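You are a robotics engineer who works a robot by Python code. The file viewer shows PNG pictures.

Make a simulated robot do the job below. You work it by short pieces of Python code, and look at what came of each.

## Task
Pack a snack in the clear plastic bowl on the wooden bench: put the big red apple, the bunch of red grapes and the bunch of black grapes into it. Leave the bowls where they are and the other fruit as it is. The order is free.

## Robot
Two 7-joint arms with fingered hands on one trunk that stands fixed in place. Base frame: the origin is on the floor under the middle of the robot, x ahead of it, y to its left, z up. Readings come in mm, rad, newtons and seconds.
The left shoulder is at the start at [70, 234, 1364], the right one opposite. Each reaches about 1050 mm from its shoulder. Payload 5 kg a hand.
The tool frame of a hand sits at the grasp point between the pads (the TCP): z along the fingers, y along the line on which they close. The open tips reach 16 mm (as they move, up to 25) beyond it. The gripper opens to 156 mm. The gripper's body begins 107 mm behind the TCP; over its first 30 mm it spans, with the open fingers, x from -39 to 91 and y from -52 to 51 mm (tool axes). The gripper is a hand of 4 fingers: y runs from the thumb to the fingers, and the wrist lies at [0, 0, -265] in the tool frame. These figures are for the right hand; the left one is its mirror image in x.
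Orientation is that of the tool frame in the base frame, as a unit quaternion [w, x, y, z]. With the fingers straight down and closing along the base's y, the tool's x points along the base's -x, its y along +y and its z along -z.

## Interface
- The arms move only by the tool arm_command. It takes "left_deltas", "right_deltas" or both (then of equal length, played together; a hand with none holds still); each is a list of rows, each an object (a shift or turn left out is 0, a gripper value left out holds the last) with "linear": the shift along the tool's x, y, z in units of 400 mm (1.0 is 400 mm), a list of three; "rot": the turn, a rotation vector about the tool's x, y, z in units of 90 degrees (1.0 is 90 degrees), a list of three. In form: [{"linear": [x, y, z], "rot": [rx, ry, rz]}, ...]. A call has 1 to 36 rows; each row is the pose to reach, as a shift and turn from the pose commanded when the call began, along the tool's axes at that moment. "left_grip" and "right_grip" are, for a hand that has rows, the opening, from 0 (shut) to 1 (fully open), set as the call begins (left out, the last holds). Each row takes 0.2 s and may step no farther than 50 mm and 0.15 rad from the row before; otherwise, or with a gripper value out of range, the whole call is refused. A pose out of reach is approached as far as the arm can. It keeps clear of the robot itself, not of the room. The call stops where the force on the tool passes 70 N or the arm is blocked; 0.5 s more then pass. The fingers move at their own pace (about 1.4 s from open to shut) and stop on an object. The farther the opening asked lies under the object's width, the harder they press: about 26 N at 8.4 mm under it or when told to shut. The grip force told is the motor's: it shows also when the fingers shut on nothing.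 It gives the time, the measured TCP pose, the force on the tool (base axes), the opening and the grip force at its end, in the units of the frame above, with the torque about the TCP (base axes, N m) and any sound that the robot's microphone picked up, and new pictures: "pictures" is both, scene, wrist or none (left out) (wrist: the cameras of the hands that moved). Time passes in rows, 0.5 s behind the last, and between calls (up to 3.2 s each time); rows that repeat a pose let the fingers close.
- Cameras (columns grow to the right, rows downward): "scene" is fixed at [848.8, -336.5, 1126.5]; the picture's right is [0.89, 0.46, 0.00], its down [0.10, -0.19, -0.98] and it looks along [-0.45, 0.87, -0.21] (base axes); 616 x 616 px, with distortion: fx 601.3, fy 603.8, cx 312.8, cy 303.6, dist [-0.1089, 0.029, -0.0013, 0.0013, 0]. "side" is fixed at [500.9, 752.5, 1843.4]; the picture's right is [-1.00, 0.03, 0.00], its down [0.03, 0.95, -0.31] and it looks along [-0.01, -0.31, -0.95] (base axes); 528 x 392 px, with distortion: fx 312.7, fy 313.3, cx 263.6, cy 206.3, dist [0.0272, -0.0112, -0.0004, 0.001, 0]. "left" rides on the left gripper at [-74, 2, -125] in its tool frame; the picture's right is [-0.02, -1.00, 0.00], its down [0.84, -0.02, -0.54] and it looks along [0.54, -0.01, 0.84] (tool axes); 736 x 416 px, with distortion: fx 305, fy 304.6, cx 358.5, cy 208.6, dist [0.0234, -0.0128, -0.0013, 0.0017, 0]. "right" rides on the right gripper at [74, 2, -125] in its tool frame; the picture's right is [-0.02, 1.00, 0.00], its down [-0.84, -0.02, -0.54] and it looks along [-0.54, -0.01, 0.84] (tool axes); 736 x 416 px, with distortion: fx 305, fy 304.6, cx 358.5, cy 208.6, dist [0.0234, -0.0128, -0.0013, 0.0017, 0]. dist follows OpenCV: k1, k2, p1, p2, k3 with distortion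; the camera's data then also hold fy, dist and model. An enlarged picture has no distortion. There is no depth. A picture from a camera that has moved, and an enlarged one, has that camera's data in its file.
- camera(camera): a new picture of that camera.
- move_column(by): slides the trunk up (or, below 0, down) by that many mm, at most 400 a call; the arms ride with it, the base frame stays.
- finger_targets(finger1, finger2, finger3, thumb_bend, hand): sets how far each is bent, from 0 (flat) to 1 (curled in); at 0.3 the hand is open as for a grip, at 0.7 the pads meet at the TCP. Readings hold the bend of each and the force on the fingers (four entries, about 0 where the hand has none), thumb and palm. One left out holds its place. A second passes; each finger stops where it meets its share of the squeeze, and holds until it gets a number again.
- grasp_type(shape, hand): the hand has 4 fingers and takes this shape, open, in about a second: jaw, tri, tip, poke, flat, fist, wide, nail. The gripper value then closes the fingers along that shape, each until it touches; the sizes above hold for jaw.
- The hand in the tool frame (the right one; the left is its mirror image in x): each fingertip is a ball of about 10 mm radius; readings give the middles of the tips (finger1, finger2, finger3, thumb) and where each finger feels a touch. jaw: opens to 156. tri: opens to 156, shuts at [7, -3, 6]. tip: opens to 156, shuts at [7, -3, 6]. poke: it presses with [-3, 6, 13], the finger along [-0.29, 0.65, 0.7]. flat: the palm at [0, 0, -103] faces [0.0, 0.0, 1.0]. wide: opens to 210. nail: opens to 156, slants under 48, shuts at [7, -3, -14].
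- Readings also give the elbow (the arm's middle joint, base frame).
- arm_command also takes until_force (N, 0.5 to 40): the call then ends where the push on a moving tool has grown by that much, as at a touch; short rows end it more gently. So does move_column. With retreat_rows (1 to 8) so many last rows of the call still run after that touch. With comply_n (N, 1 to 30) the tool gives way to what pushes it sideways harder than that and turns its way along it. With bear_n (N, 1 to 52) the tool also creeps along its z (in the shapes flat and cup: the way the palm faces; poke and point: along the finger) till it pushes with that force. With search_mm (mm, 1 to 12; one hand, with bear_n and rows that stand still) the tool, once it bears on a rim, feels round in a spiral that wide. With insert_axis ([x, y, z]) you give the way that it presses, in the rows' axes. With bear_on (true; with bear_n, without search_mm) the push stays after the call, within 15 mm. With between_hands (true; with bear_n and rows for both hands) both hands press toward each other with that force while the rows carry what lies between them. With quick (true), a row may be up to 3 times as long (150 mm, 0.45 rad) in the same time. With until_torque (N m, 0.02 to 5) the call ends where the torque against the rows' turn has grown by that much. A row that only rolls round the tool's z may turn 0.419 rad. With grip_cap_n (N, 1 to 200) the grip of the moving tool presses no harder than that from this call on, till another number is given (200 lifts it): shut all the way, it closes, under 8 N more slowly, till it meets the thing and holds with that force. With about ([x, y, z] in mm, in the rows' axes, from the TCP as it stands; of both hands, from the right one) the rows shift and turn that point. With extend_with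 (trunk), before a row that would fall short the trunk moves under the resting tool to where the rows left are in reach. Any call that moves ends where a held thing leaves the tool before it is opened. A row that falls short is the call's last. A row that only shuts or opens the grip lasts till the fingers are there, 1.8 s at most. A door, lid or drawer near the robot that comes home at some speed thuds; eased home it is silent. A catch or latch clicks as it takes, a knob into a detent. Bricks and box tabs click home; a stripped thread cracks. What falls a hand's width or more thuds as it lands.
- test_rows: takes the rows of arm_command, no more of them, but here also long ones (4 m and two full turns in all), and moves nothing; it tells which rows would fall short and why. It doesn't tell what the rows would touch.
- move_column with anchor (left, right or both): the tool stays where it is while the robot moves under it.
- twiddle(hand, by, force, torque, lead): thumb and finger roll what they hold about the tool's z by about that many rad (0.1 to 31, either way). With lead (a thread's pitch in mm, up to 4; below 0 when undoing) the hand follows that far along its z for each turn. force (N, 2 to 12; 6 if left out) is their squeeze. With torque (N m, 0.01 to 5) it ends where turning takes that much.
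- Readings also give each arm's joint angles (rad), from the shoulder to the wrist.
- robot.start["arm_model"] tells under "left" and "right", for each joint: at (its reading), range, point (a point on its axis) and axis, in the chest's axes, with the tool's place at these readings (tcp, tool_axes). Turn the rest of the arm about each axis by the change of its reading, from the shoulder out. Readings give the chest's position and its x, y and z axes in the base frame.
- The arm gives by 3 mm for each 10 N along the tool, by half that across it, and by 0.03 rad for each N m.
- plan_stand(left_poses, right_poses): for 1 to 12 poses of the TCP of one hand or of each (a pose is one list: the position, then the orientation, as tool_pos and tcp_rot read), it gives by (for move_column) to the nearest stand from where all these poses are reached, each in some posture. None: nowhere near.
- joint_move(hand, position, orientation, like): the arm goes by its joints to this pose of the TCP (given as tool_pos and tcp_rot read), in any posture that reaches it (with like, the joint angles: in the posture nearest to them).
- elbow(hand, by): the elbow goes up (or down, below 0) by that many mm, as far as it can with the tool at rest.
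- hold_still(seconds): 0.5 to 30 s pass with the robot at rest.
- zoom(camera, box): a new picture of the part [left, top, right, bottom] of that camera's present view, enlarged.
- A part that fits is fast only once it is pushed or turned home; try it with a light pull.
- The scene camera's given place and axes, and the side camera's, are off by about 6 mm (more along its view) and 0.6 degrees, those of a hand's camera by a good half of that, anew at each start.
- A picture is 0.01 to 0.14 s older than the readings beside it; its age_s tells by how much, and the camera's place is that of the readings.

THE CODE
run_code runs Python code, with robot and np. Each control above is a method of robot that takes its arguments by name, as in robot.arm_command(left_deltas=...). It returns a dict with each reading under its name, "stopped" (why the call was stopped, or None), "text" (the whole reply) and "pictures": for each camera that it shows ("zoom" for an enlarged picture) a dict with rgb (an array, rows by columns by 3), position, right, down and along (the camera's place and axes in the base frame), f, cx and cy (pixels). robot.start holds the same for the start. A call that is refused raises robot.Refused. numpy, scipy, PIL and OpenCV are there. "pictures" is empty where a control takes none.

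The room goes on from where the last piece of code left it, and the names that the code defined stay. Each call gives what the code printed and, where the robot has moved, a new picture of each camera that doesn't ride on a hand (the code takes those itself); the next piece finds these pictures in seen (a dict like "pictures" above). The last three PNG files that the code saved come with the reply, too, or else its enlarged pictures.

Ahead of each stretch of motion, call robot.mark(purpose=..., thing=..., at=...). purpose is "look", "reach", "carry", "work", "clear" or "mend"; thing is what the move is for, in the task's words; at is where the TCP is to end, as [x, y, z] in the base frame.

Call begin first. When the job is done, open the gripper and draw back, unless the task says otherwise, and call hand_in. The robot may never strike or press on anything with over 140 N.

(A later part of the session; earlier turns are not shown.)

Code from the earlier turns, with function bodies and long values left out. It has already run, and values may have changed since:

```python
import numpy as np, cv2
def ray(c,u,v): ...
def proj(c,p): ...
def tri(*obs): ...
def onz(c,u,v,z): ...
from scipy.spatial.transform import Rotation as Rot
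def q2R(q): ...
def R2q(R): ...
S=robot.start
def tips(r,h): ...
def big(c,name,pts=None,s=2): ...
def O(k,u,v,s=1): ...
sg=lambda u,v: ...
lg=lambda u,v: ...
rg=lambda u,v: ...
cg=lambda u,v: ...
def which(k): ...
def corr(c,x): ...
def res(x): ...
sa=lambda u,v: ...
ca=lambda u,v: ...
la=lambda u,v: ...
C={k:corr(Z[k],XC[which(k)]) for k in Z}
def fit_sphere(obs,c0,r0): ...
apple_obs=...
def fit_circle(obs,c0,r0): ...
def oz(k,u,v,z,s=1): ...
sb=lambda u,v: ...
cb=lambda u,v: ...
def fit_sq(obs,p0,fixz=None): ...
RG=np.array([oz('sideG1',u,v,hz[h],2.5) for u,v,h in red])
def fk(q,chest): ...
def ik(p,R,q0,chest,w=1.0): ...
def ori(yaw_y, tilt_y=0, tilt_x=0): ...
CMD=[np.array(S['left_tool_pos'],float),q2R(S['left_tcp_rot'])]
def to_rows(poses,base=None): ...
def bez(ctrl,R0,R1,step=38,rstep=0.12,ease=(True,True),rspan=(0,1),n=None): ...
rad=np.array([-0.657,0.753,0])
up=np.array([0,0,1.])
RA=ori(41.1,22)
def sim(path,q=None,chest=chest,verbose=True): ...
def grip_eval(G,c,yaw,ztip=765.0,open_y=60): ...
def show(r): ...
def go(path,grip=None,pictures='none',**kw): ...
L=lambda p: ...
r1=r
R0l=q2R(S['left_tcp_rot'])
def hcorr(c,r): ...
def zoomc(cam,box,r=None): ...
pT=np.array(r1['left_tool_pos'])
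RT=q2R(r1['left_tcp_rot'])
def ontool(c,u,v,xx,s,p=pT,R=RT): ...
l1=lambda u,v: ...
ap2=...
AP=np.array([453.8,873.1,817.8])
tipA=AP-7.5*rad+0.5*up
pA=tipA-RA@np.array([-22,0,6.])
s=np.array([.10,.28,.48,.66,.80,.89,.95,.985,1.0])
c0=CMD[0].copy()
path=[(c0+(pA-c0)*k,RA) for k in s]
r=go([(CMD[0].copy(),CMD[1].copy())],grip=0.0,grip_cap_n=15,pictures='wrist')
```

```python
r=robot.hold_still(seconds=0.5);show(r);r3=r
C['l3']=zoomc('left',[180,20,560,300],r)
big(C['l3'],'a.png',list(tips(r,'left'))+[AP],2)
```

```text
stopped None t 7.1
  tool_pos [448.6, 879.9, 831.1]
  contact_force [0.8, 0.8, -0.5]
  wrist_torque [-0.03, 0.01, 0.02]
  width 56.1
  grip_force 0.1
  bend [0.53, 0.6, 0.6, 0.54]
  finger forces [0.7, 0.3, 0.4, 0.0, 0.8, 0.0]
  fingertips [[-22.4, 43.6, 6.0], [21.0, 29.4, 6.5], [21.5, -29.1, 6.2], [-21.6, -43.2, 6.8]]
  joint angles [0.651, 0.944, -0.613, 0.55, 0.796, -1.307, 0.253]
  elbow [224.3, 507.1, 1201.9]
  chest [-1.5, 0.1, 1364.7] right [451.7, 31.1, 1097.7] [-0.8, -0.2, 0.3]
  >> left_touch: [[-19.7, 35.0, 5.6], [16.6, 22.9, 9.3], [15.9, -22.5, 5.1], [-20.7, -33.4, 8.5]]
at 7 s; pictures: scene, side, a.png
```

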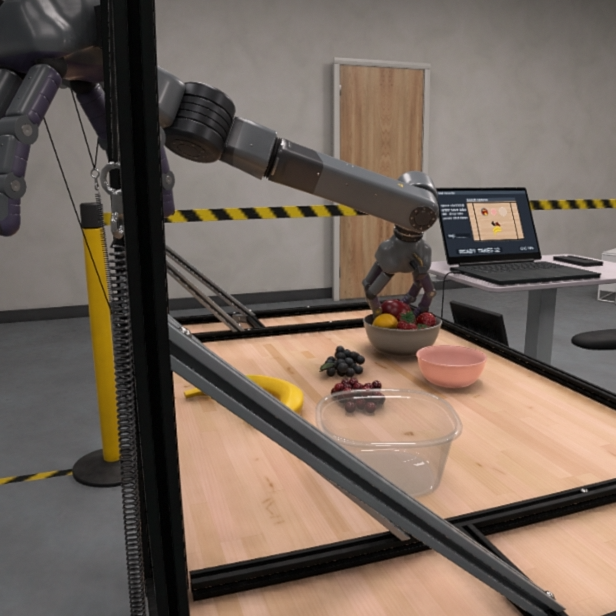

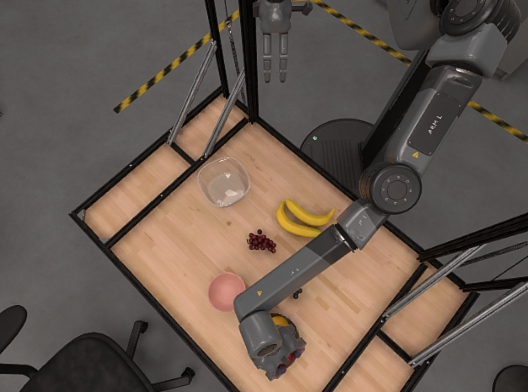

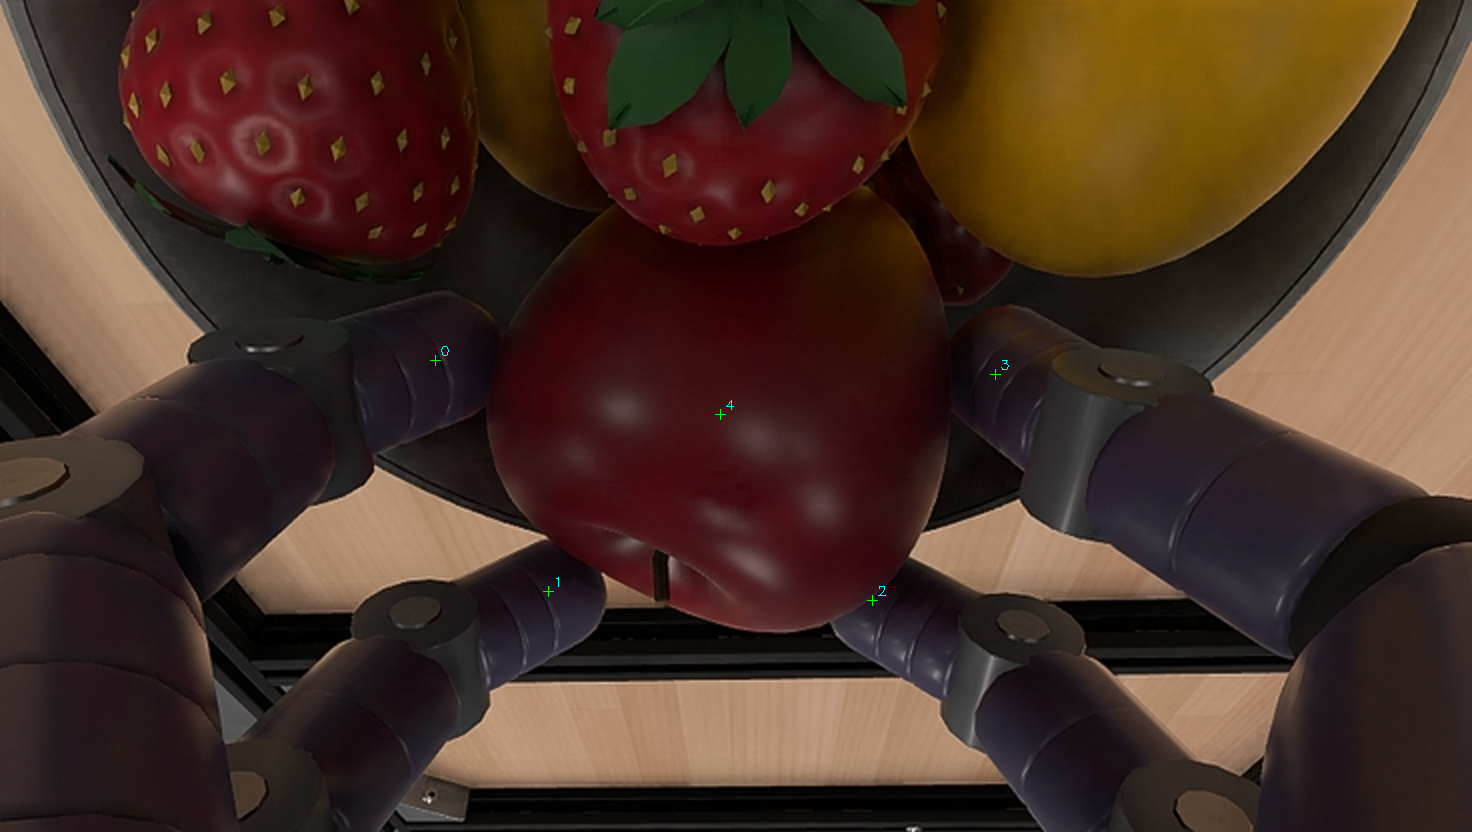

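```python
r=robot.hold_still(seconds=0.5);show(r);r3=r
```

```text
stopped None t 7.6
  tool_pos [448.2, 880.2, 830.9]
  contact_force [-0.1, -0.9, -0.2]
  wrist_torque [0.0, -0.01, 0.01]
  width 52.7
  grip_force 14.8
  bend [0.53, 0.64, 0.63, 0.54]
  finger forces [14.0, 10.4, 8.6, 0.0, 13.5, 0.0]
  fingertips [[-22.2, 41.9, 5.8], [22.1, 22.2, 4.5], [22.2, -23.2, 4.9], [-22.0, -39.3, 6.1]]
  joint angles [0.651, 0.944, -0.613, 0.55, 0.796, -1.307, 0.255]
  elbow [224.3, 507.1, 1201.9]
  chest [-1.5, 0.3, 1364.6] right [451.7, 31.3, 1097.7] [0.2, -0.1, 0.6]
  >> left_touch: [[-21.2, 36.3, 5.7], [16.1, 19.2, 11.8], [15.3, -20.5, 3.4], [-22.1, -33.1, 7.1]]
at 8 s; pictures: scene, side
```

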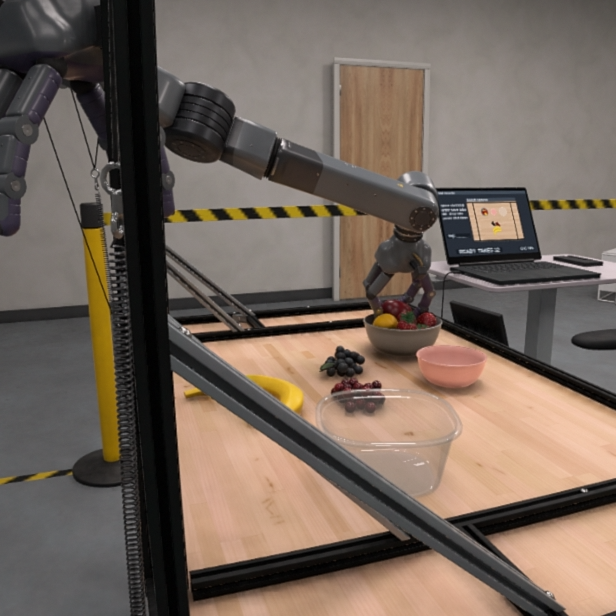

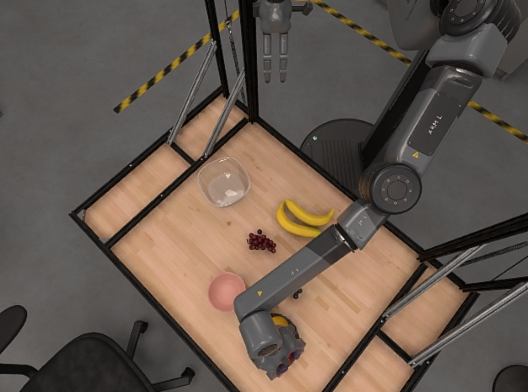

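```python
p3=np.array(r3['left_tool_pos']);R3=q2R(r3['left_tcp_rot'])
print('t43.6 DIP',ontool(C['l3'],268,343,-34,2,p3,R3),'PIP',ontool(C['l3'],12,482,-35,2,p3,R3))
print('t29.4 DIP',ontool(C['l3'],414,612,10,2,p3,R3),'PIP',ontool(C['l3'],236,792,9,2,p3,R3))
print('th43.2 DIP',ontool(C['l3'],1125,373,-34,2,p3,R3),'f3 29 DIP',ontool(C['l3'],1023,625,10,2,p3,R3),'PIP',ontool(C['l3'],1210,812,9,2,p3,R3))
pS=np.array(S['left_tool_pos'])
print('t88 DIP',ontool(C['sceneT'],806,454,-34,1.5,pS,R0l),'PIP',ontool(C['sceneT'],782,266,-35,1.5,pS,R0l),'th DIP',ontool(C['sceneT'],402,502,-34,1.5,pS,R0l))
print('apple in tool',R3.T@(AP-p3))
```

```text
t43.6 DIP [-34.   56.6 -19.2] PIP [-35.   63.3 -57.7]
t29.4 DIP [ 10.   46.3 -15.3] PIP [  9.   57.1 -52.9]
th43.2 DIP [-34.  -48.6 -23.3] f3 29 DIP [ 10.  -47.7 -15.8] PIP [  9.  -58.8 -53.7]
t88 DIP [-34.   78.  -20.6] PIP [-35.   64.5 -58.8] th DIP [-34.  -90.3 -20.7]
apple in tool [-13.271  -0.413   8.779]
at 8 s; pictures: none, as the robot has not moved
```

```python
BC=np.array([631.0,322.2]);BA=np.radians(24.6);ZF=754.0;ZR=834.0
def bowl_clear(P):
    P=np.atleast_2d(P);d=P[:,:2]-BC;c,s=np.cos(BA),np.sin(BA)
    u=np.abs(c*d[:,0]+s*d[:,1]);v=np.abs(-s*d[:,0]+c*d[:,1]);n=2.7
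    g=(u**n+v**n)**(1/n)+1e-9;gr=np.sqrt((u/g)**(2*n-2)+(v/g)**(2*n-2))+1e-9
    z=P[:,2];a=np.interp(z,[754,757,763,822,834],[60,64,67,79,81.5])
    h=(a-g)/gr
    below=np.minimum(h*0.98,z-ZF)
    above=np.where(h>0,np.hypot(h,z-ZR),z-ZR)
    return np.where(z<ZR,below,above)
def finger_pts(t,sx,sy,thumb=False):
    dy=np.interp(t,[10,29,44,52,88],[20,17,13,12.5,0]) if not thumb else np.interp(t,[10,29,44,52,88],[14,10,5.5,5.5,2])
    dz=np.interp(t,[10,29,44,52,88],[-13,-15.5,-19,-21,-22]) if not thumb else -23
    py=np.interp(t,[10,29,44,52,88],[48,57.5,63.5,68,72]);pz=np.interp(t,[10,29,44,52,88],[-50,-53,-58,-60,-60])
    K=np.array([[t,6],[t+dy,dz],[py,pz],[32,-107]]);out=[];rr=[]
    for (a,b),(ra,rb) in zip(zip(K[:-1],K[1:]),[(10.5,12.5),(12.5,14),(14,13)]):
        for k in np.linspace(0,1,6,endpoint=False):
            y,z=a+(b-a)*k;out.append([sx,sy*y,z]);rr.append(ra if k==0 else 11.5)
    return np.array(out),np.array(rr)
def hand_pts(ts):
    F=[finger_pts(ts[0],-22,1),finger_pts(ts[1],22,1),finger_pts(ts[2],22,-1),finger_pts(ts[3],-22,-1,True)]
    P=np.vstack([f[0] for f in F]+[[[-76,2,-122]]]);r=np.r_[np.concatenate([f[1] for f in F]),20]
    return P,r
aT=np.array([-14.5,1,8.5])
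HP,HR=hand_pts([49,34,34,48])
for name,ang in(('side',114.6),('diag',159.6),('diag2',69.6)):
    dv=np.array([np.cos(np.radians(ang)),np.sin(np.radians(ang)),0])
    for tilt in(0,10,22,28):
        R=ori(ang-90,tilt);best=None
        for off in np.arange(0,45,1.):
            a=np.r_[BC,ZF+36.5]+off*dv;p=a-R@aT
            cl=(bowl_clear(p+HP@R.T)-HR);
            if cl.min()>2 : best=(off,cl.min().round(1),int(cl.argmin()))
        print(name,tilt,best)
```

```text
side 0 (np.float64(12.0), np.float64(2.1), 42)
side 10 (np.float64(18.0), np.float64(2.6), 42)
side 22 (np.float64(25.0), np.float64(2.9), 36)
side 28 (np.float64(28.0), np.float64(2.5), 36)
diag 0 (np.float64(1.0), np.float64(2.5), 42)
diag 10 (np.float64(8.0), np.float64(2.3), 42)
diag 22 (np.float64(17.0), np.float64(2.2), 42)
diag 28 (np.float64(22.0), np.float64(2.0), 42)
diag2 0 (np.float64(1.0), np.float64(2.5), 42)
diag2 10 (np.float64(8.0), np.float64(2.3), 42)
diag2 22 (np.float64(17.0), np.float64(2.2), 42)
diag2 28 (np.float64(22.0), np.float64(2.0), 42)
at 8 s; pictures: none, as the robot has not moved
```

```python
stem0=tri((C['sideA2'],800/2.5,712/2.5),(C['l1'],662/2,420/2));stem1=tri((C['sideA2'],812/2.5,742/2.5),(C['l1'],660/2,465/2))
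print(stem0,stem1);sd=(stem1[0]-AP);sd/=np.linalg.norm(sd);print('stem dir',sd,'tool',R3.T@sd)
ud=np.array([np.cos(BA),np.sin(BA),0]);vd=np.array([-np.sin(BA),np.cos(BA),0])
for ts in([47.5]*4,[48,35,35,48]):
  HP,HR=hand_pts(ts)
  for tilt in(-10,-16,-22,-28):
    R=ori(24.6,tilt);out=[]
    for off in (20,24,27,30,33,35):
        a=np.r_[BC,ZF+36.5]-off*vd;bb=[]
        for du in(-4,-3,-2,-1,0):
            p=a+du*ud-R@aT;cl=(bowl_clear(p+HP@R.T)-HR);bb.append((round(float(cl.min()),1),du,int(cl.argmin())))
        out.append((off,max(bb)))
    print(ts,tilt,out,'stem tilt',np.degrees(np.arccos((R@R3.T@sd)[2])).round())
```

```text
(array([455.9, 883.3, 840.6]), [0.4, 0.4]) (array([453.8, 887.1, 849.6]), [0.3, 0.3])
stem dir [0.    0.403 0.915] tool [ 0.624  0.264 -0.735]
[47.5, 47.5, 47.5, 47.5] -10 [(20, (2.0, 0, 42)), (24, (2.4, 0, 42)), (27, (2.6, 0, 42)), (30, (2.8, 0, 42)), (33, (2.2, 0, 6)), (35, (1.9, -1, 42))] stem tilt 52.0
[47.5, 47.5, 47.5, 47.5] -16 [(20, (0.8, 0, 42)), (24, (1.3, 0, 42)), (27, (1.6, 0, 42)), (30, (1.8, 0, 42)), (33, (1.9, 0, 42)), (35, (2.0, 0, 42))] stem tilt 58.0
[47.5, 47.5, 47.5, 47.5] -22 [(20, (-2.6, 0, 48)), (24, (-1.4, 0, 48)), (27, (-0.7, 0, 48)), (30, (-0.0, 0, 48)), (33, (0.5, 0, 48)), (35, (0.8, 0, 48))] stem tilt 63.0
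[47.5, 47.5, 47.5, 47.5] -28 [(20, (-6.1, 0, 48)), (24, (-4.6, 0, 48)), (27, (-3.6, 0, 48)), (30, (-2.7, 0, 48)), (33, (-2.0, 0, 48)), (35, (-1.5, 0, 48))] stem tilt 69.0
[48, 35, 35, 48] -10 [(20, (6.8, -2, 6)), (24, (6.5, -3, 55)), (27, (5.5, -2, 6)), (30, (4.7, -2, 6)), (33, (3.7, -2, 6)), (35, (2.9, -2, 55))] stem tilt 52.0
[48, 35, 35, 48] -16 [(20, (5.0, 0, 48)), (24, (5.1, -1, 48)), (27, (5.2, -1, 6)), (30, (5.1, -2, 48)), (33, (4.5, -2, 55)), (35, (3.5, -2, 55))] stem tilt 58.0
[48, 35, 35, 48] -22 [(20, (2.0, 0, 48)), (24, (3.3, 0, 48)), (27, (4.1, 0, 48)), (30, (4.2, 0, 6)), (33, (4.3, -1, 48)), (35, (4.0, -1, 6))] stem tilt 63.0
[48, 35, 35, 48] -28 [(20, (-1.2, 0, 48)), (24, (0.4, 0, 48)), (27, (1.5, 0, 48)), (30, (2.3, 0, 48)), (33, (3.1, 0, 48)), (35, (3.5, 0, 48))] stem tilt 69.0
at 8 s; pictures: none, as the robot has not moved
```

```python
def bezpts(ctrl,n=200):
    ctrl=np.array(ctrl,float);t=np.linspace(0,1,n)[:,None];P=[c+0*t for c in ctrl]
    while len(P)>1: P=[(1-t)*a+t*b for a,b in zip(P[:-1],P[1:])]
    return P[0]
def along(P,R0,R1,first,last,vmax=42,rs=(0,1e9)):
    # P dense points; first/last: step lengths at the two ends; rs: (mm from start, mm before end) without turning
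    s=np.r_[0,np.cumsum(np.linalg.norm(np.diff(P,axis=0),axis=1))];Lt=s[-1]
    mid=Lt-sum(first)-sum(last);assert mid>0,mid
    n=int(np.ceil(mid/vmax));steps=list(first)+[mid/n]*n+list(last)
    rv=Rot.from_matrix(R0.T@R1).as_rotvec();out=[]
    for d in np.cumsum(steps):
        k=np.clip((d-rs[0])/(Lt-rs[0]-rs[1]),0,1);k=.6*k+.4*(3*k*k-2*k**3)
        out.append((np.array([np.interp(d,s,P[:,i]) for i in range(3)]),R0@Rot.from_rotvec(rv*k).as_matrix()))
    return out
def check(path):
    a=[tuple(CMD)]+path
    print('rows',len(path),'max step',max(np.linalg.norm(b[0]-c[0]) for b,c in zip(a[:-1],a[1:])).round(1),'max turn',round(max(Rot.from_matrix(b[1].T@c[1]).magnitude() for b,c in zip(a[:-1],a[1:])),3))
RP=ori(24.6,-19)
aP=np.r_[BC,ZF+36.5]-33*vd-1.5*ud
pP=aP-RP@aT
overP=pP+up*88+4*vd
c0=CMD[0].copy();a1=c0+up*58+3*rad
P=np.vstack([bezpts([c0,c0+up*12,c0+up*30+3*rad,a1]),bezpts([a1,a1+up*70,a1+[25,-60,55],overP+[-25,110,75],overP+up*70,overP])[1:]])
path=along(P,CMD[1],RP,[2,4,7,11,16,22,30],[30,20,10],vmax=42,rs=(70,30))
check(path)
for p,R in path: print(L(p+R@aT),end=' ')
q,E=sim(path,q=r3['left_joint angles'])
print(robot.test_rows(left_deltas=to_rows(path+[(pP,RP)]))['text'])
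```

```text
rows 24 max step 40.1 max turn 0.06
[454.3, 874.1, 820.8] [454.2, 874.2, 824.8] [453.8, 874.6, 831.8] [453.3, 875.2, 842.7] [452.6, 876.0, 858.7] [452.4, 876.2, 880.7] [456.7, 864.8, 907.3] [469.5, 829.7, 922.6] [482.9, 791.8, 929.1] [496.3, 753.5, 932.9] [509.5, 715.0, 935.5] [522.6, 676.4, 937.3] [535.5, 637.8, 938.6] [548.3, 599.1, 939.5] [560.9, 560.5, 939.9] [573.4, 521.8, 939.9] [585.7, 483.2, 939.2] [597.8, 444.6, 937.6] [609.7, 406.2, 934.8] [621.2, 367.9, 929.8] [632.1, 330.6, 920.2] [639.0, 305.7, 905.6] [641.5, 296.2, 888.4] [641.7, 295.2, 878.5] n 24 err 0.0 q [ 0.319  0.824 -0.461  1.73   1.09  -1.394  0.846] 
 post d [271. 265. 257. 247. 234. 220. 200. 179. 167. 158. 153. 150. 150. 151.
 154. 159. 167. 176. 187. 200. 215. 225. 231. 232.]
every row is in reach
left fingertips at the last pose, as now bent (base frame): [[683.0, 302.0, 793.0], [647.0, 332.0, 781.0], [606.0, 313.0, 780.0], [609.0, 267.0, 793.0]]
at 8 s; pictures: scene, side
```

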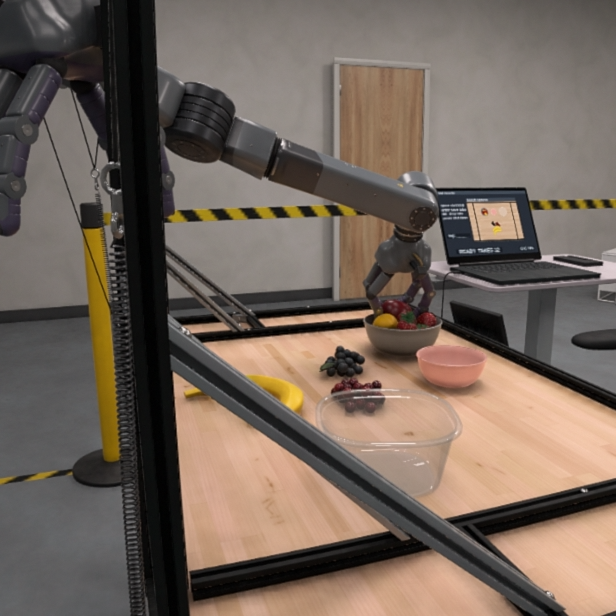

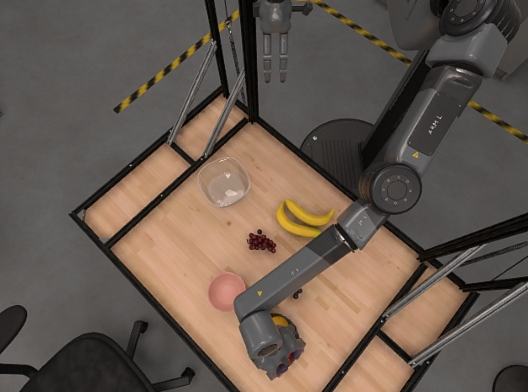

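```python
robot.mark(purpose='carry',thing='big red apple',at=L(pP))
r=go(path,pictures='wrist');r4=r
C['l4']=hcorr(r['pictures']['left'],r)
C['sideA4']=zoomc('side',[240,308,306,376]);C['s4']=zoomc('scene',[290,280,510,500])
def sq(a,z,n=40):
    t=np.linspace(0,2*np.pi,n,endpoint=False);u=a*np.sign(np.cos(t))*np.abs(np.cos(t))**(2/2.7);v=a*np.sign(np.sin(t))*np.abs(np.sin(t))**(2/2.7)
    return np.r_[BC,z]+u[:,None]*ud+v[:,None]*vd
p4=np.array(r['left_tool_pos']);R4=q2R(r['left_tcp_rot'])
big(C['l4'],'a.png',list(sq(89,833,24))+list(sq(60,754,16))+[p4+R4@aT],2);big(C['sideA4'],'b.png',None,2.5);big(C['s4'],'c.png',[p4+R4@aT],1.5)
```

```text
stopped None t 13.0
  tool_pos [635.1, 309.5, 879.1]
  contact_force [-0.6, -0.2, -0.1]
  wrist_torque [0.0, -0.01, 0.03]
  width 51.8
  grip_force 15.0
  bend [0.54, 0.65, 0.64, 0.54]
  finger forces [16.1, 7.8, 9.7, 0.1, 13.4, 0.0]
  fingertips [[-22.2, 41.9, 5.8], [22.8, 21.1, 5.6], [22.3, -23.1, 5.5], [-23.4, -39.4, 6.1]]
  joint angles [0.307, 0.808, -0.447, 1.735, 1.068, -1.403, 0.845]
  elbow [174.8, 478.7, 1132.7]
  chest [-1.4, 0.1, 1363.9] right [451.8, 31.1, 1097.7] [-0.1, 1.0, 0.6]
  >> left_touch: [[-21.7, 36.8, 5.0], [15.9, 19.2, 9.3], [15.9, -20.7, 5.0], [-22.5, -33.1, 7.0]]
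  pose err [ 1.2 -0.3 -2.7] [ 0.34  0.04 -0.09]
at 13 s; pictures: scene, side, a.png, b.png, c.png
```

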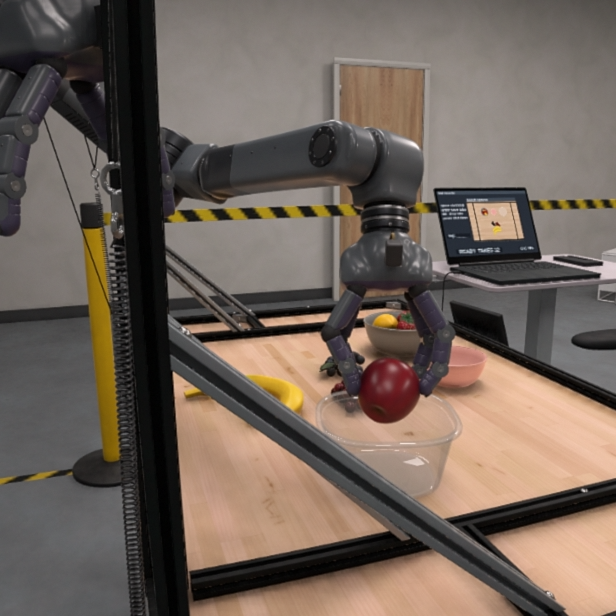

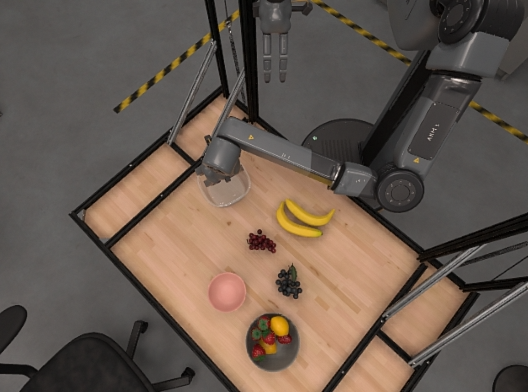

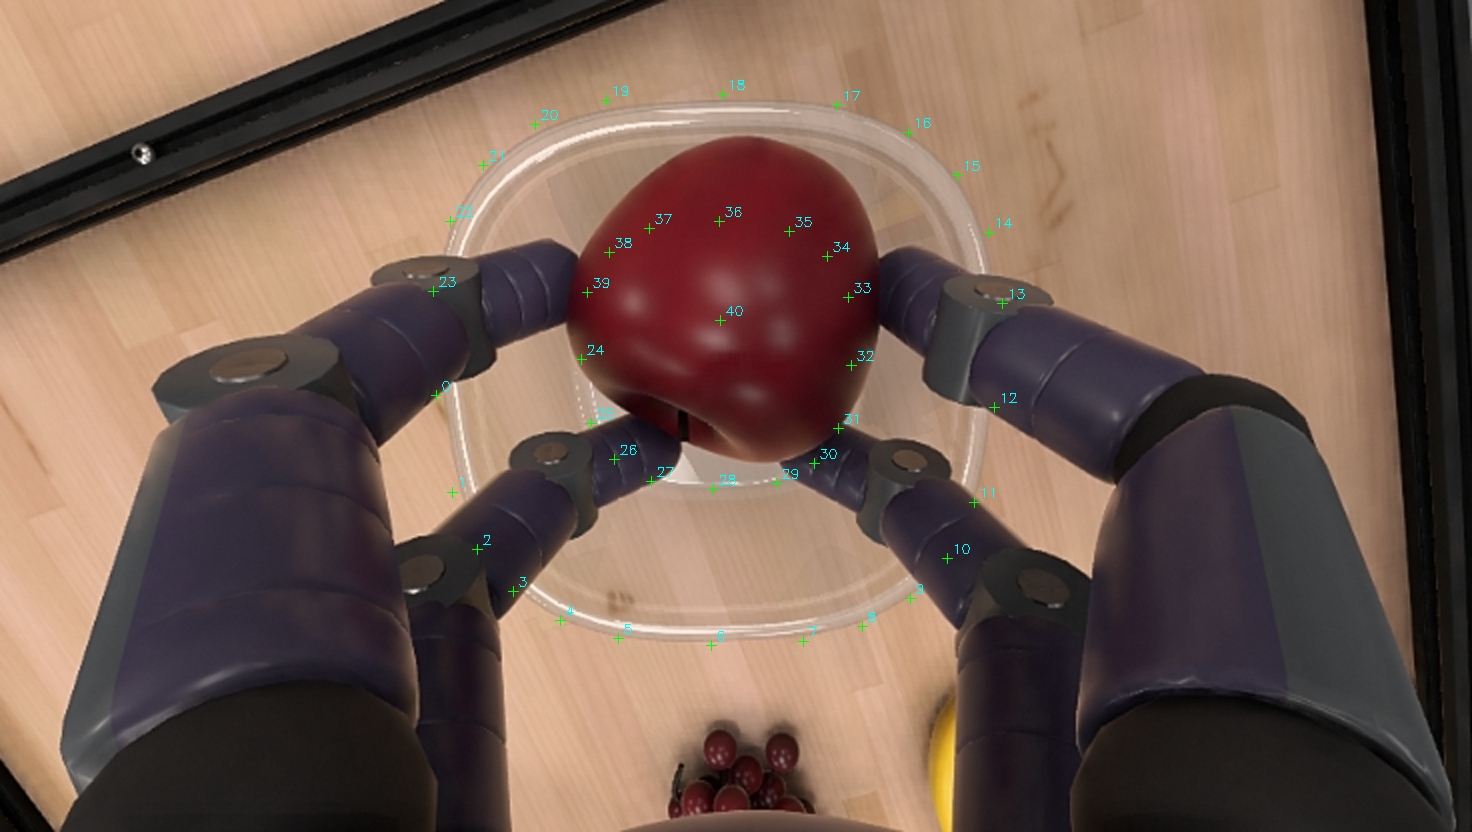

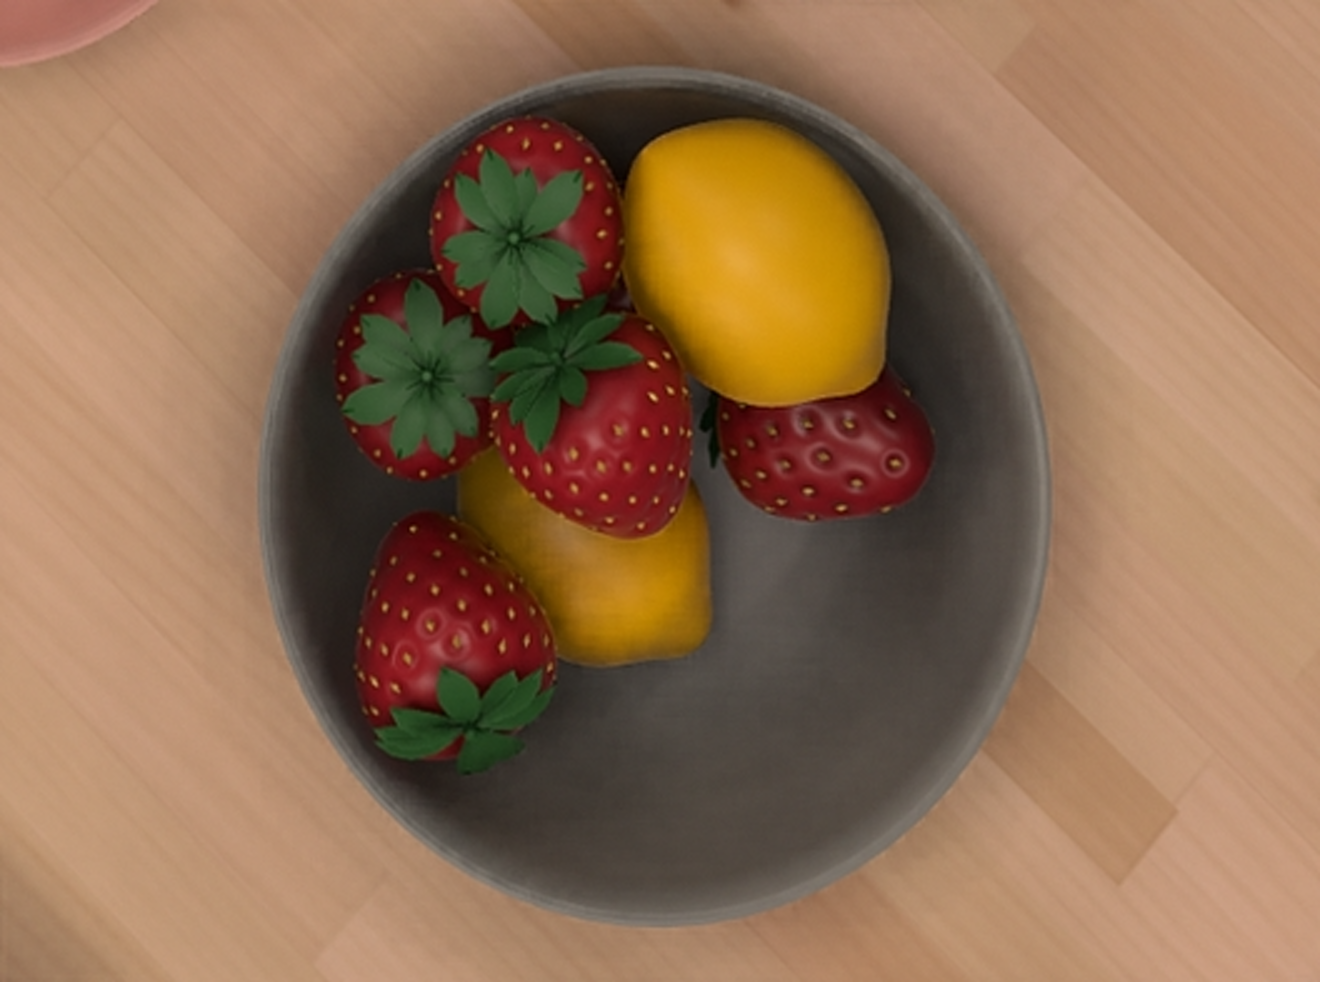

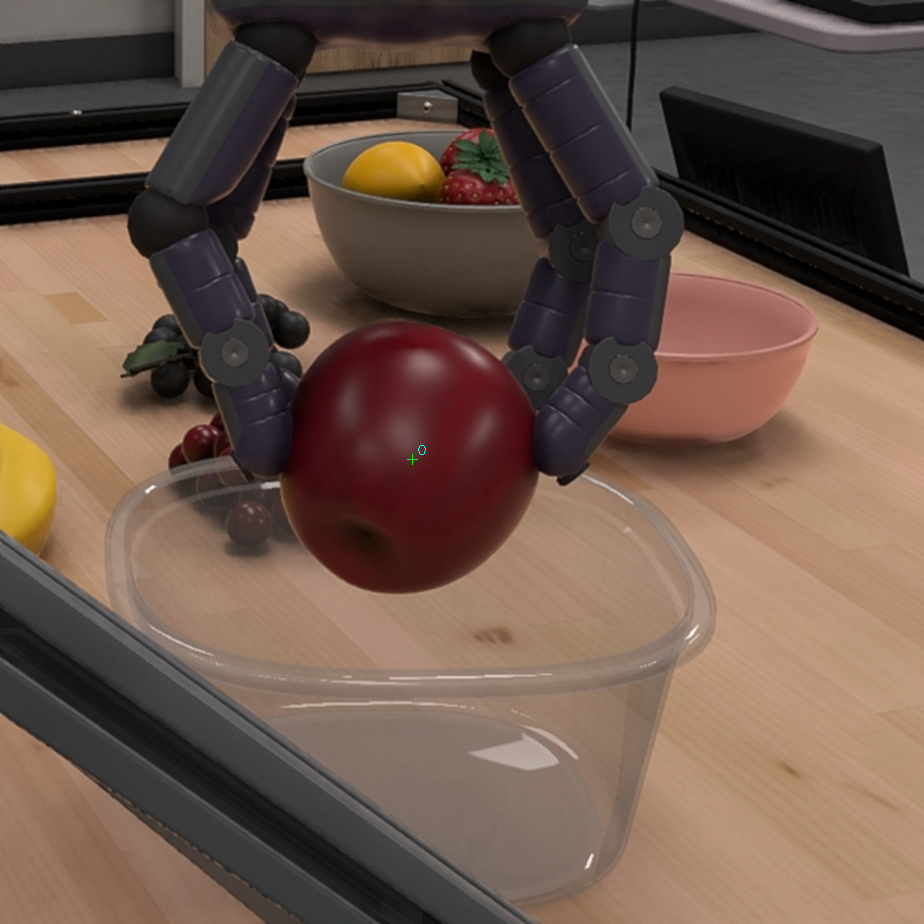

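```python
CMD[0]=p4.copy();CMD[1]=R4.copy()
aP=np.r_[BC,ZF+36.5]-30*vd-1.0*ud
pP=aP-RP@aT
robot.mark(purpose='carry',thing='big red apple',at=L(pP))
end=pP-4*up
c0=CMD[0].copy()
ks=np.r_[np.linspace(0,.84,8)[1:],.89,.93,.965,1.0]
path=[(np.r_[(c0+(end-c0)*min(1,k*2))[:2],(c0+(end-c0)*k)[2]],RP) for k in ks]
r=go(path,until_force=2.5,pictures='wrist');r5=r
p5=np.array(r['left_tool_pos']);R5=q2R(r['left_tcp_rot']);print('apple',p5+R5@aT)
C['l5']=hcorr(r['pictures']['left'],r);C['s5']=zoomc('scene',[300,350,480,530])
big(C['l5'],'a.png',None,2);big(C['s5'],'c.png',[p5+R5@aT],1.5)
```

```text
stopped stopped in row 11 (left hand): the force on the tool changed by as much as was asked; the commanded pose now lies on the row's line, as far along as the tool got t 17.5
  tool_pos [634.2, 308.3, 793.7]
  contact_force [0.7, -1.1, -0.3]
  wrist_torque [0.01, 0.01, 0.02]
  width 51.3
  grip_force 15.3
  bend [0.53, 0.65, 0.64, 0.54]
  finger forces [16.6, 8.3, 10.2, 0.1, 14.3, 0.0]
  fingertips [[-22.2, 41.9, 5.8], [22.8, 21.1, 5.6], [22.3, -23.1, 5.5], [-22.2, -39.8, 5.6]]
  joint angles [0.283, 0.73, -0.504, 1.573, 1.012, -1.267, 0.754]
  elbow [175.8, 456.8, 1110.4]
  chest [-1.4, 0.0, 1363.8] right [451.8, 30.9, 1097.5] [-0.4, -0.4, -0.4]
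  >> left_touch: [[-21.1, 35.7, 4.8], [15.7, 18.7, 10.1], [16.2, -20.3, 6.1], [-21.8, -32.9, 7.3]]
  pose err [-0.6 -0.8  3.9] [-0.15 -0.48 -0.01]
apple [641.992 293.724 790.486]
at 18 s; pictures: scene, side, a.png, c.png
```

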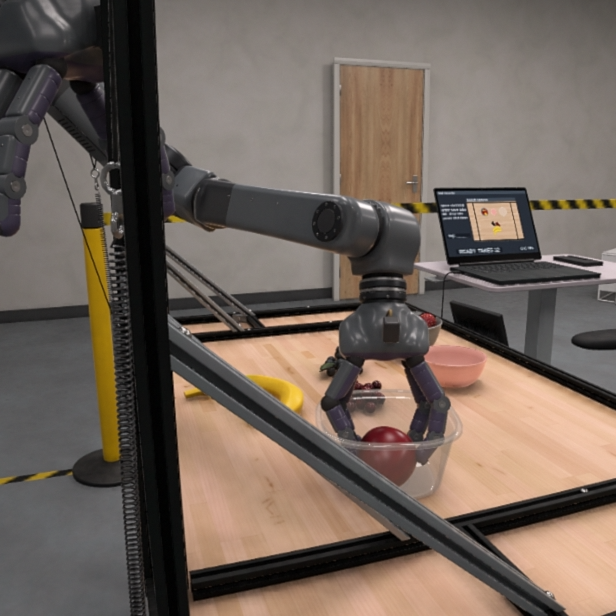

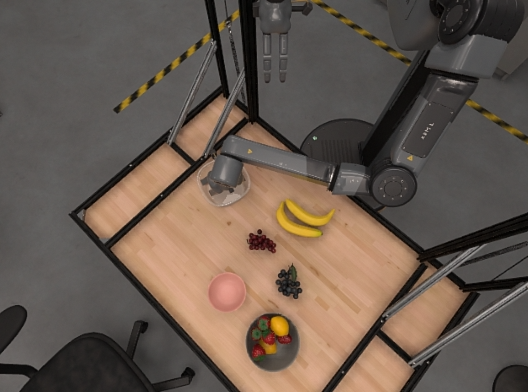

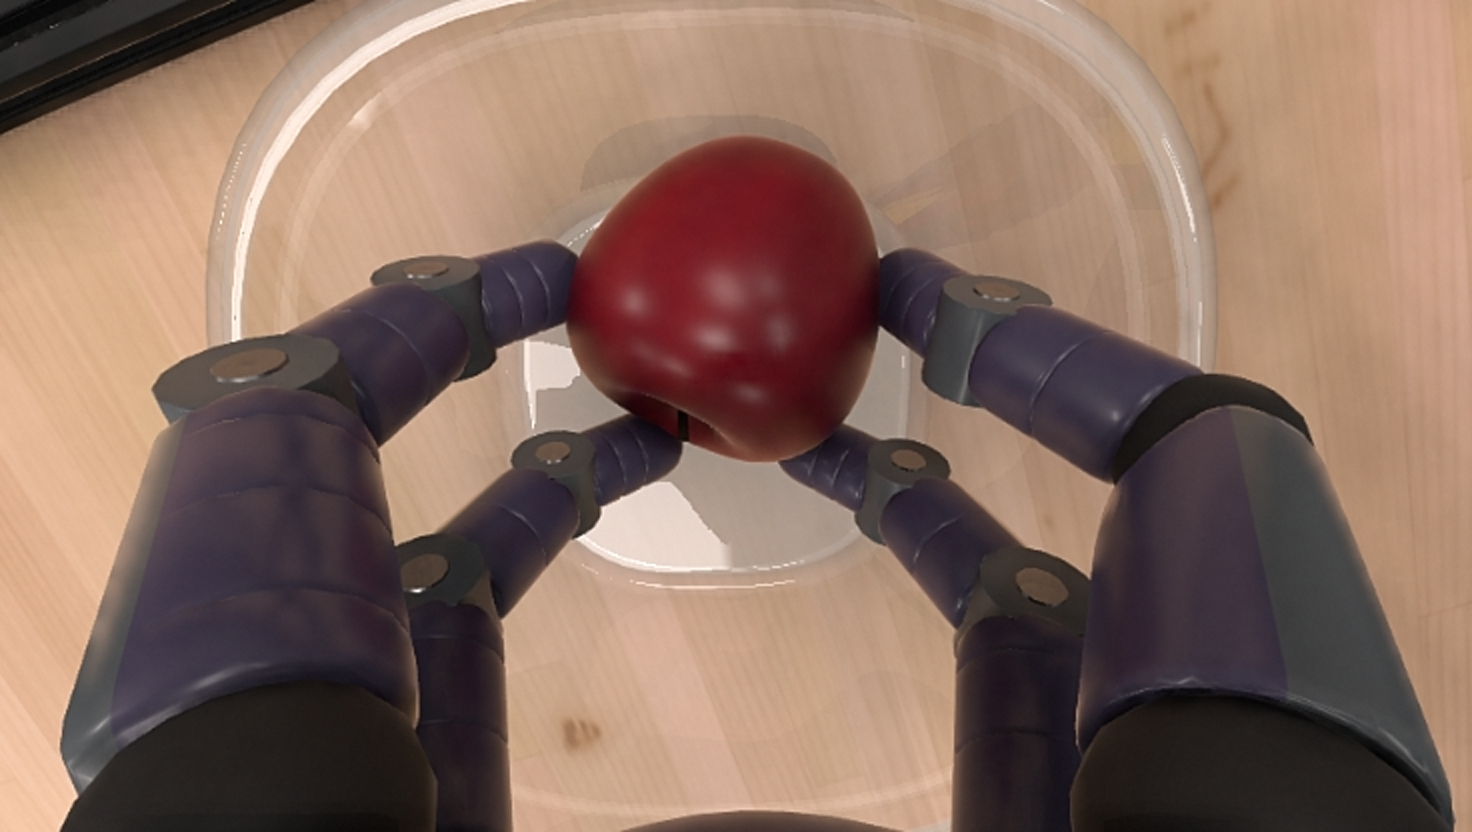

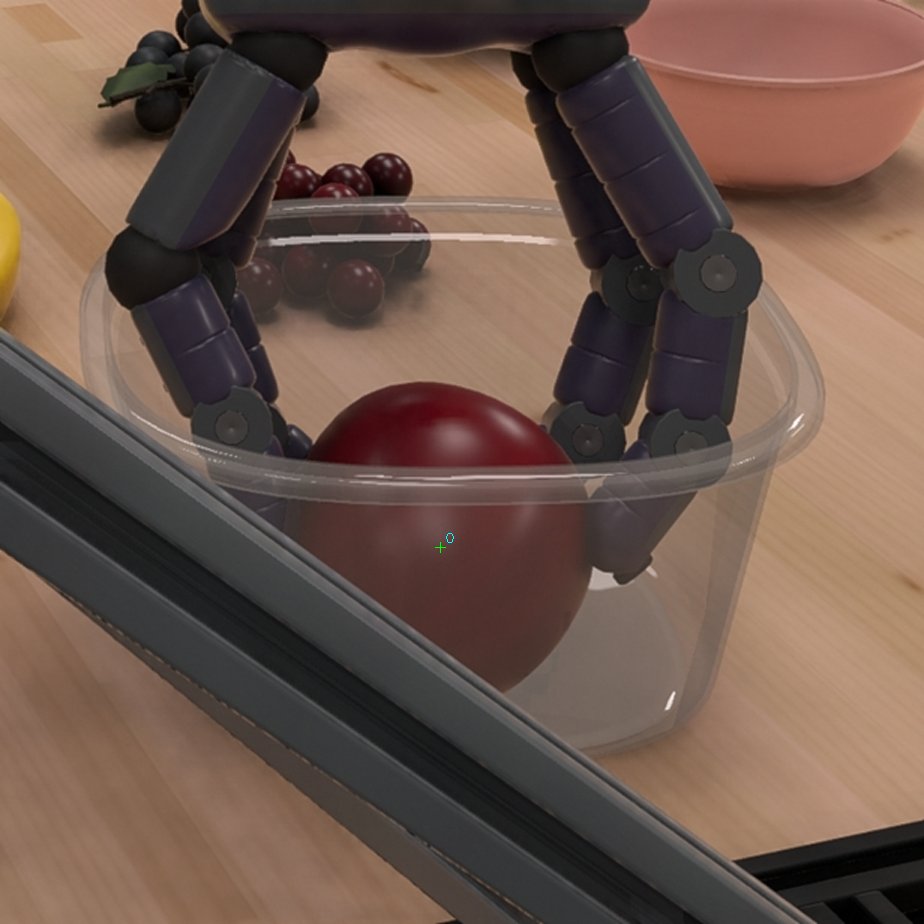

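```python
robot.mark(purpose='clear',thing='big red apple',at=L(p5+np.array([-15,30,100])))
r=robot.finger_targets(hand='left',finger1=0.50,finger2=0.555,finger3=0.555,thumb_bend=0.505);show(r);r6=r
C['l6']=hcorr(robot.camera(camera='left')['pictures']['left'],r)
C['s6']=zoomc('scene',[300,350,480,530])
big(C['l6'],'a.png',None,2);big(C['s6'],'c.png',[p5+R5@aT],1.5)
```

```text
stopped None t 18.8
  tool_pos [634.2, 308.3, 793.6]
  contact_force [0.8, -1.4, 0.2]
  wrist_torque [0.01, 0.02, 0.0]
  width 79.3
  grip_force 0.3
  bend [0.51, 0.56, 0.56, 0.5]
  finger forces [0.0, 0.0, 0.2, 0.0, 0.0, 0.0]
  fingertips [[-22.1, 46.9, 4.7], [22.1, 38.6, 5.2], [21.7, -38.9, 5.8], [-22.2, -47.3, 5.9]]
  joint angles [0.283, 0.73, -0.506, 1.573, 1.011, -1.267, 0.756]
  elbow [175.8, 456.8, 1110.4]
  chest [-1.5, 0.0, 1363.9] right [451.7, 31.0, 1097.7] [0.9, 0.9, -0.3]
at 19 s; pictures: scene, side, a.png, c.png
```

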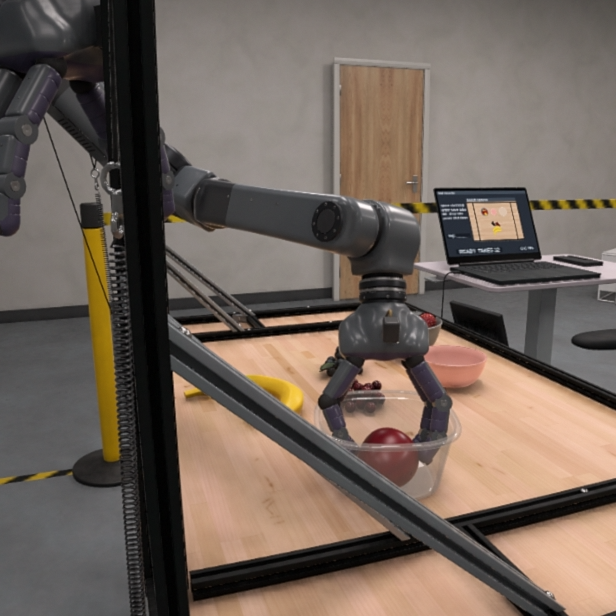

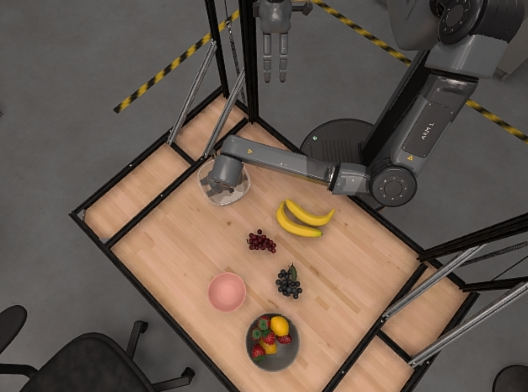

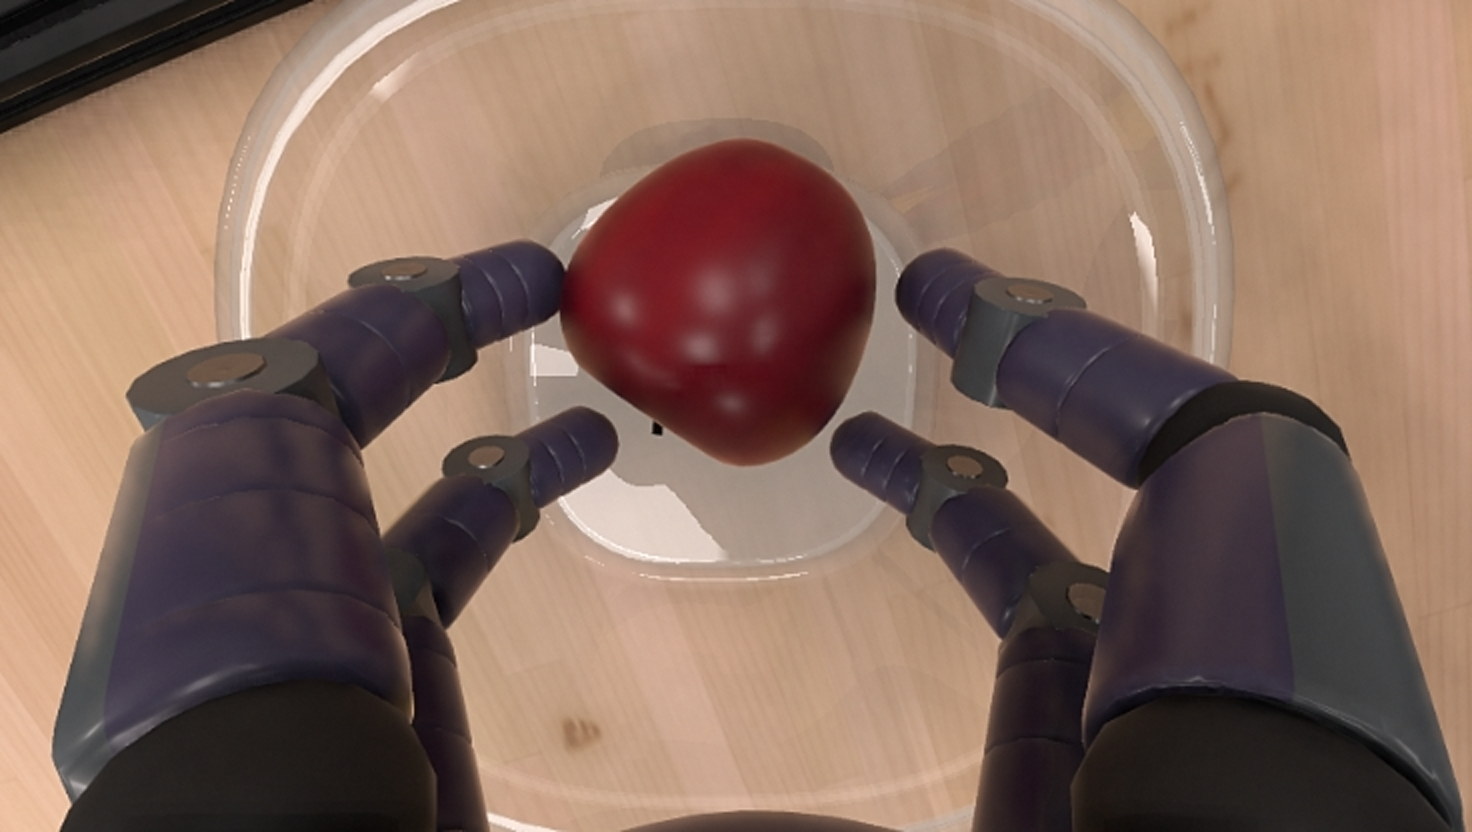

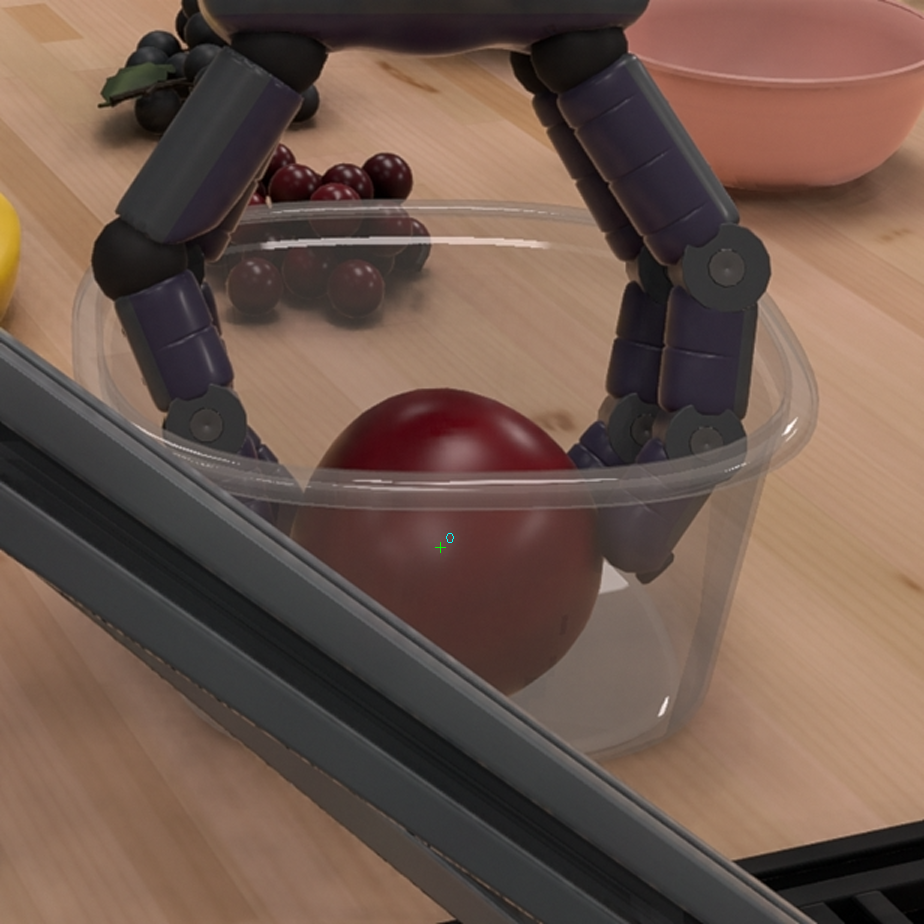

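```python
CMD[0]=np.array(r6['left_tool_pos'],float);CMD[1]=q2R(r6['left_tcp_rot'])
RR=ori(80);preR=np.array([514,529,865.])
c0=CMD[0].copy();a1=c0+up*72+7*vd+1.5*ud
P=np.vstack([bezpts([c0,c0+up*20+2*ud+3*vd,a1]),bezpts([a1,a1+up*45+4*vd,a1+[-35,70,55],preR+[15,-30,60],preR])[1:]])
path=along(P,CMD[1],RR,[5,11,18,25],[26,12],vmax=40,rs=(70,15))
check(path)
HP,HR=hand_pts([47,38.6,39,47.3])
BC=BC-1.7*ud-2*vd
print([round(float((bowl_clear(p+HP@R.T)-HR).min()),1) for p,R in [tuple(CMD)]+path])
q,E=sim(path,q=r6['left_joint angles'])
robot.mark(purpose='clear',thing='big red apple',at=L(a1))
if True:
    robot.mark(purpose='reach',thing='bunch of red grapes',at=L(preR-up*90))
    r=go(path,pictures='wrist');r7=r
    C['l7']=zoomc('left',[230,0,500,200],r);C['s7']=zoomc('scene',[310,365,470,525]);C['d7']=zoomc('side',[190,148,258,214])
    big(C['l7'],'a.png',RG,2);big(C['s7'],'b.png',None,1.5);big(C['d7'],'c.png',None,2.5)
```

```text
rows 13 max step 36.1 max turn 0.165
Traceback (most recent call last):
  File "code29", line 9, in <module>
    BC=BC-1.7*ud-2*vd
       ~~^~~~~~~
ValueError: operands could not be broadcast together with shapes (2,) (3,)
at 19 s; pictures: none, as the robot has not moved
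```

```python
BC=BC-1.7*ud[:2]-2*vd[:2]
path=along(P,CMD[1],RR,[5,11,18,25],[24,12],vmax=33,rs=(62,8))
check(path)
print([round(float((bowl_clear(p+HP@R.T)-HR).min()),1) for p,R in [tuple(CMD)]+path])
print([L(p) for p,R in path])
q,E=sim(path,q=r6['left_joint angles'])
```

```text
rows 14 max step 31.9 max turn 0.139
[3.7, 6.0, 8.3, 15.3, 26.6, 44.2, 48.8, 52.0, 56.1, 57.2, 55.3, 49.7, 38.4, 24.1, 14.5]
[[634.3, 309.1, 798.5], [634.3, 310.5, 809.4], [634.0, 312.4, 827.3], [633.2, 314.4, 852.2], [629.7, 321.1, 882.7], [617.6, 344.1, 900.4], [602.9, 371.1, 908.6], [587.4, 398.8, 912.1], [571.8, 426.5, 912.3], [556.1, 454.1, 909.2], [540.6, 481.1, 902.3], [526.2, 506.6, 889.8], [517.2, 522.8, 874.8], [514.0, 529.0, 865.0]]
n 14 err 0.0 q [-0.096  1.008 -0.089  1.778  0.982 -1.513  1.619] 
 post d [244. 241. 237. 233. 226. 210. 193. 177. 163. 151. 141. 133. 130. 128.]
at 19 s; pictures: none, as the robot has not moved
```

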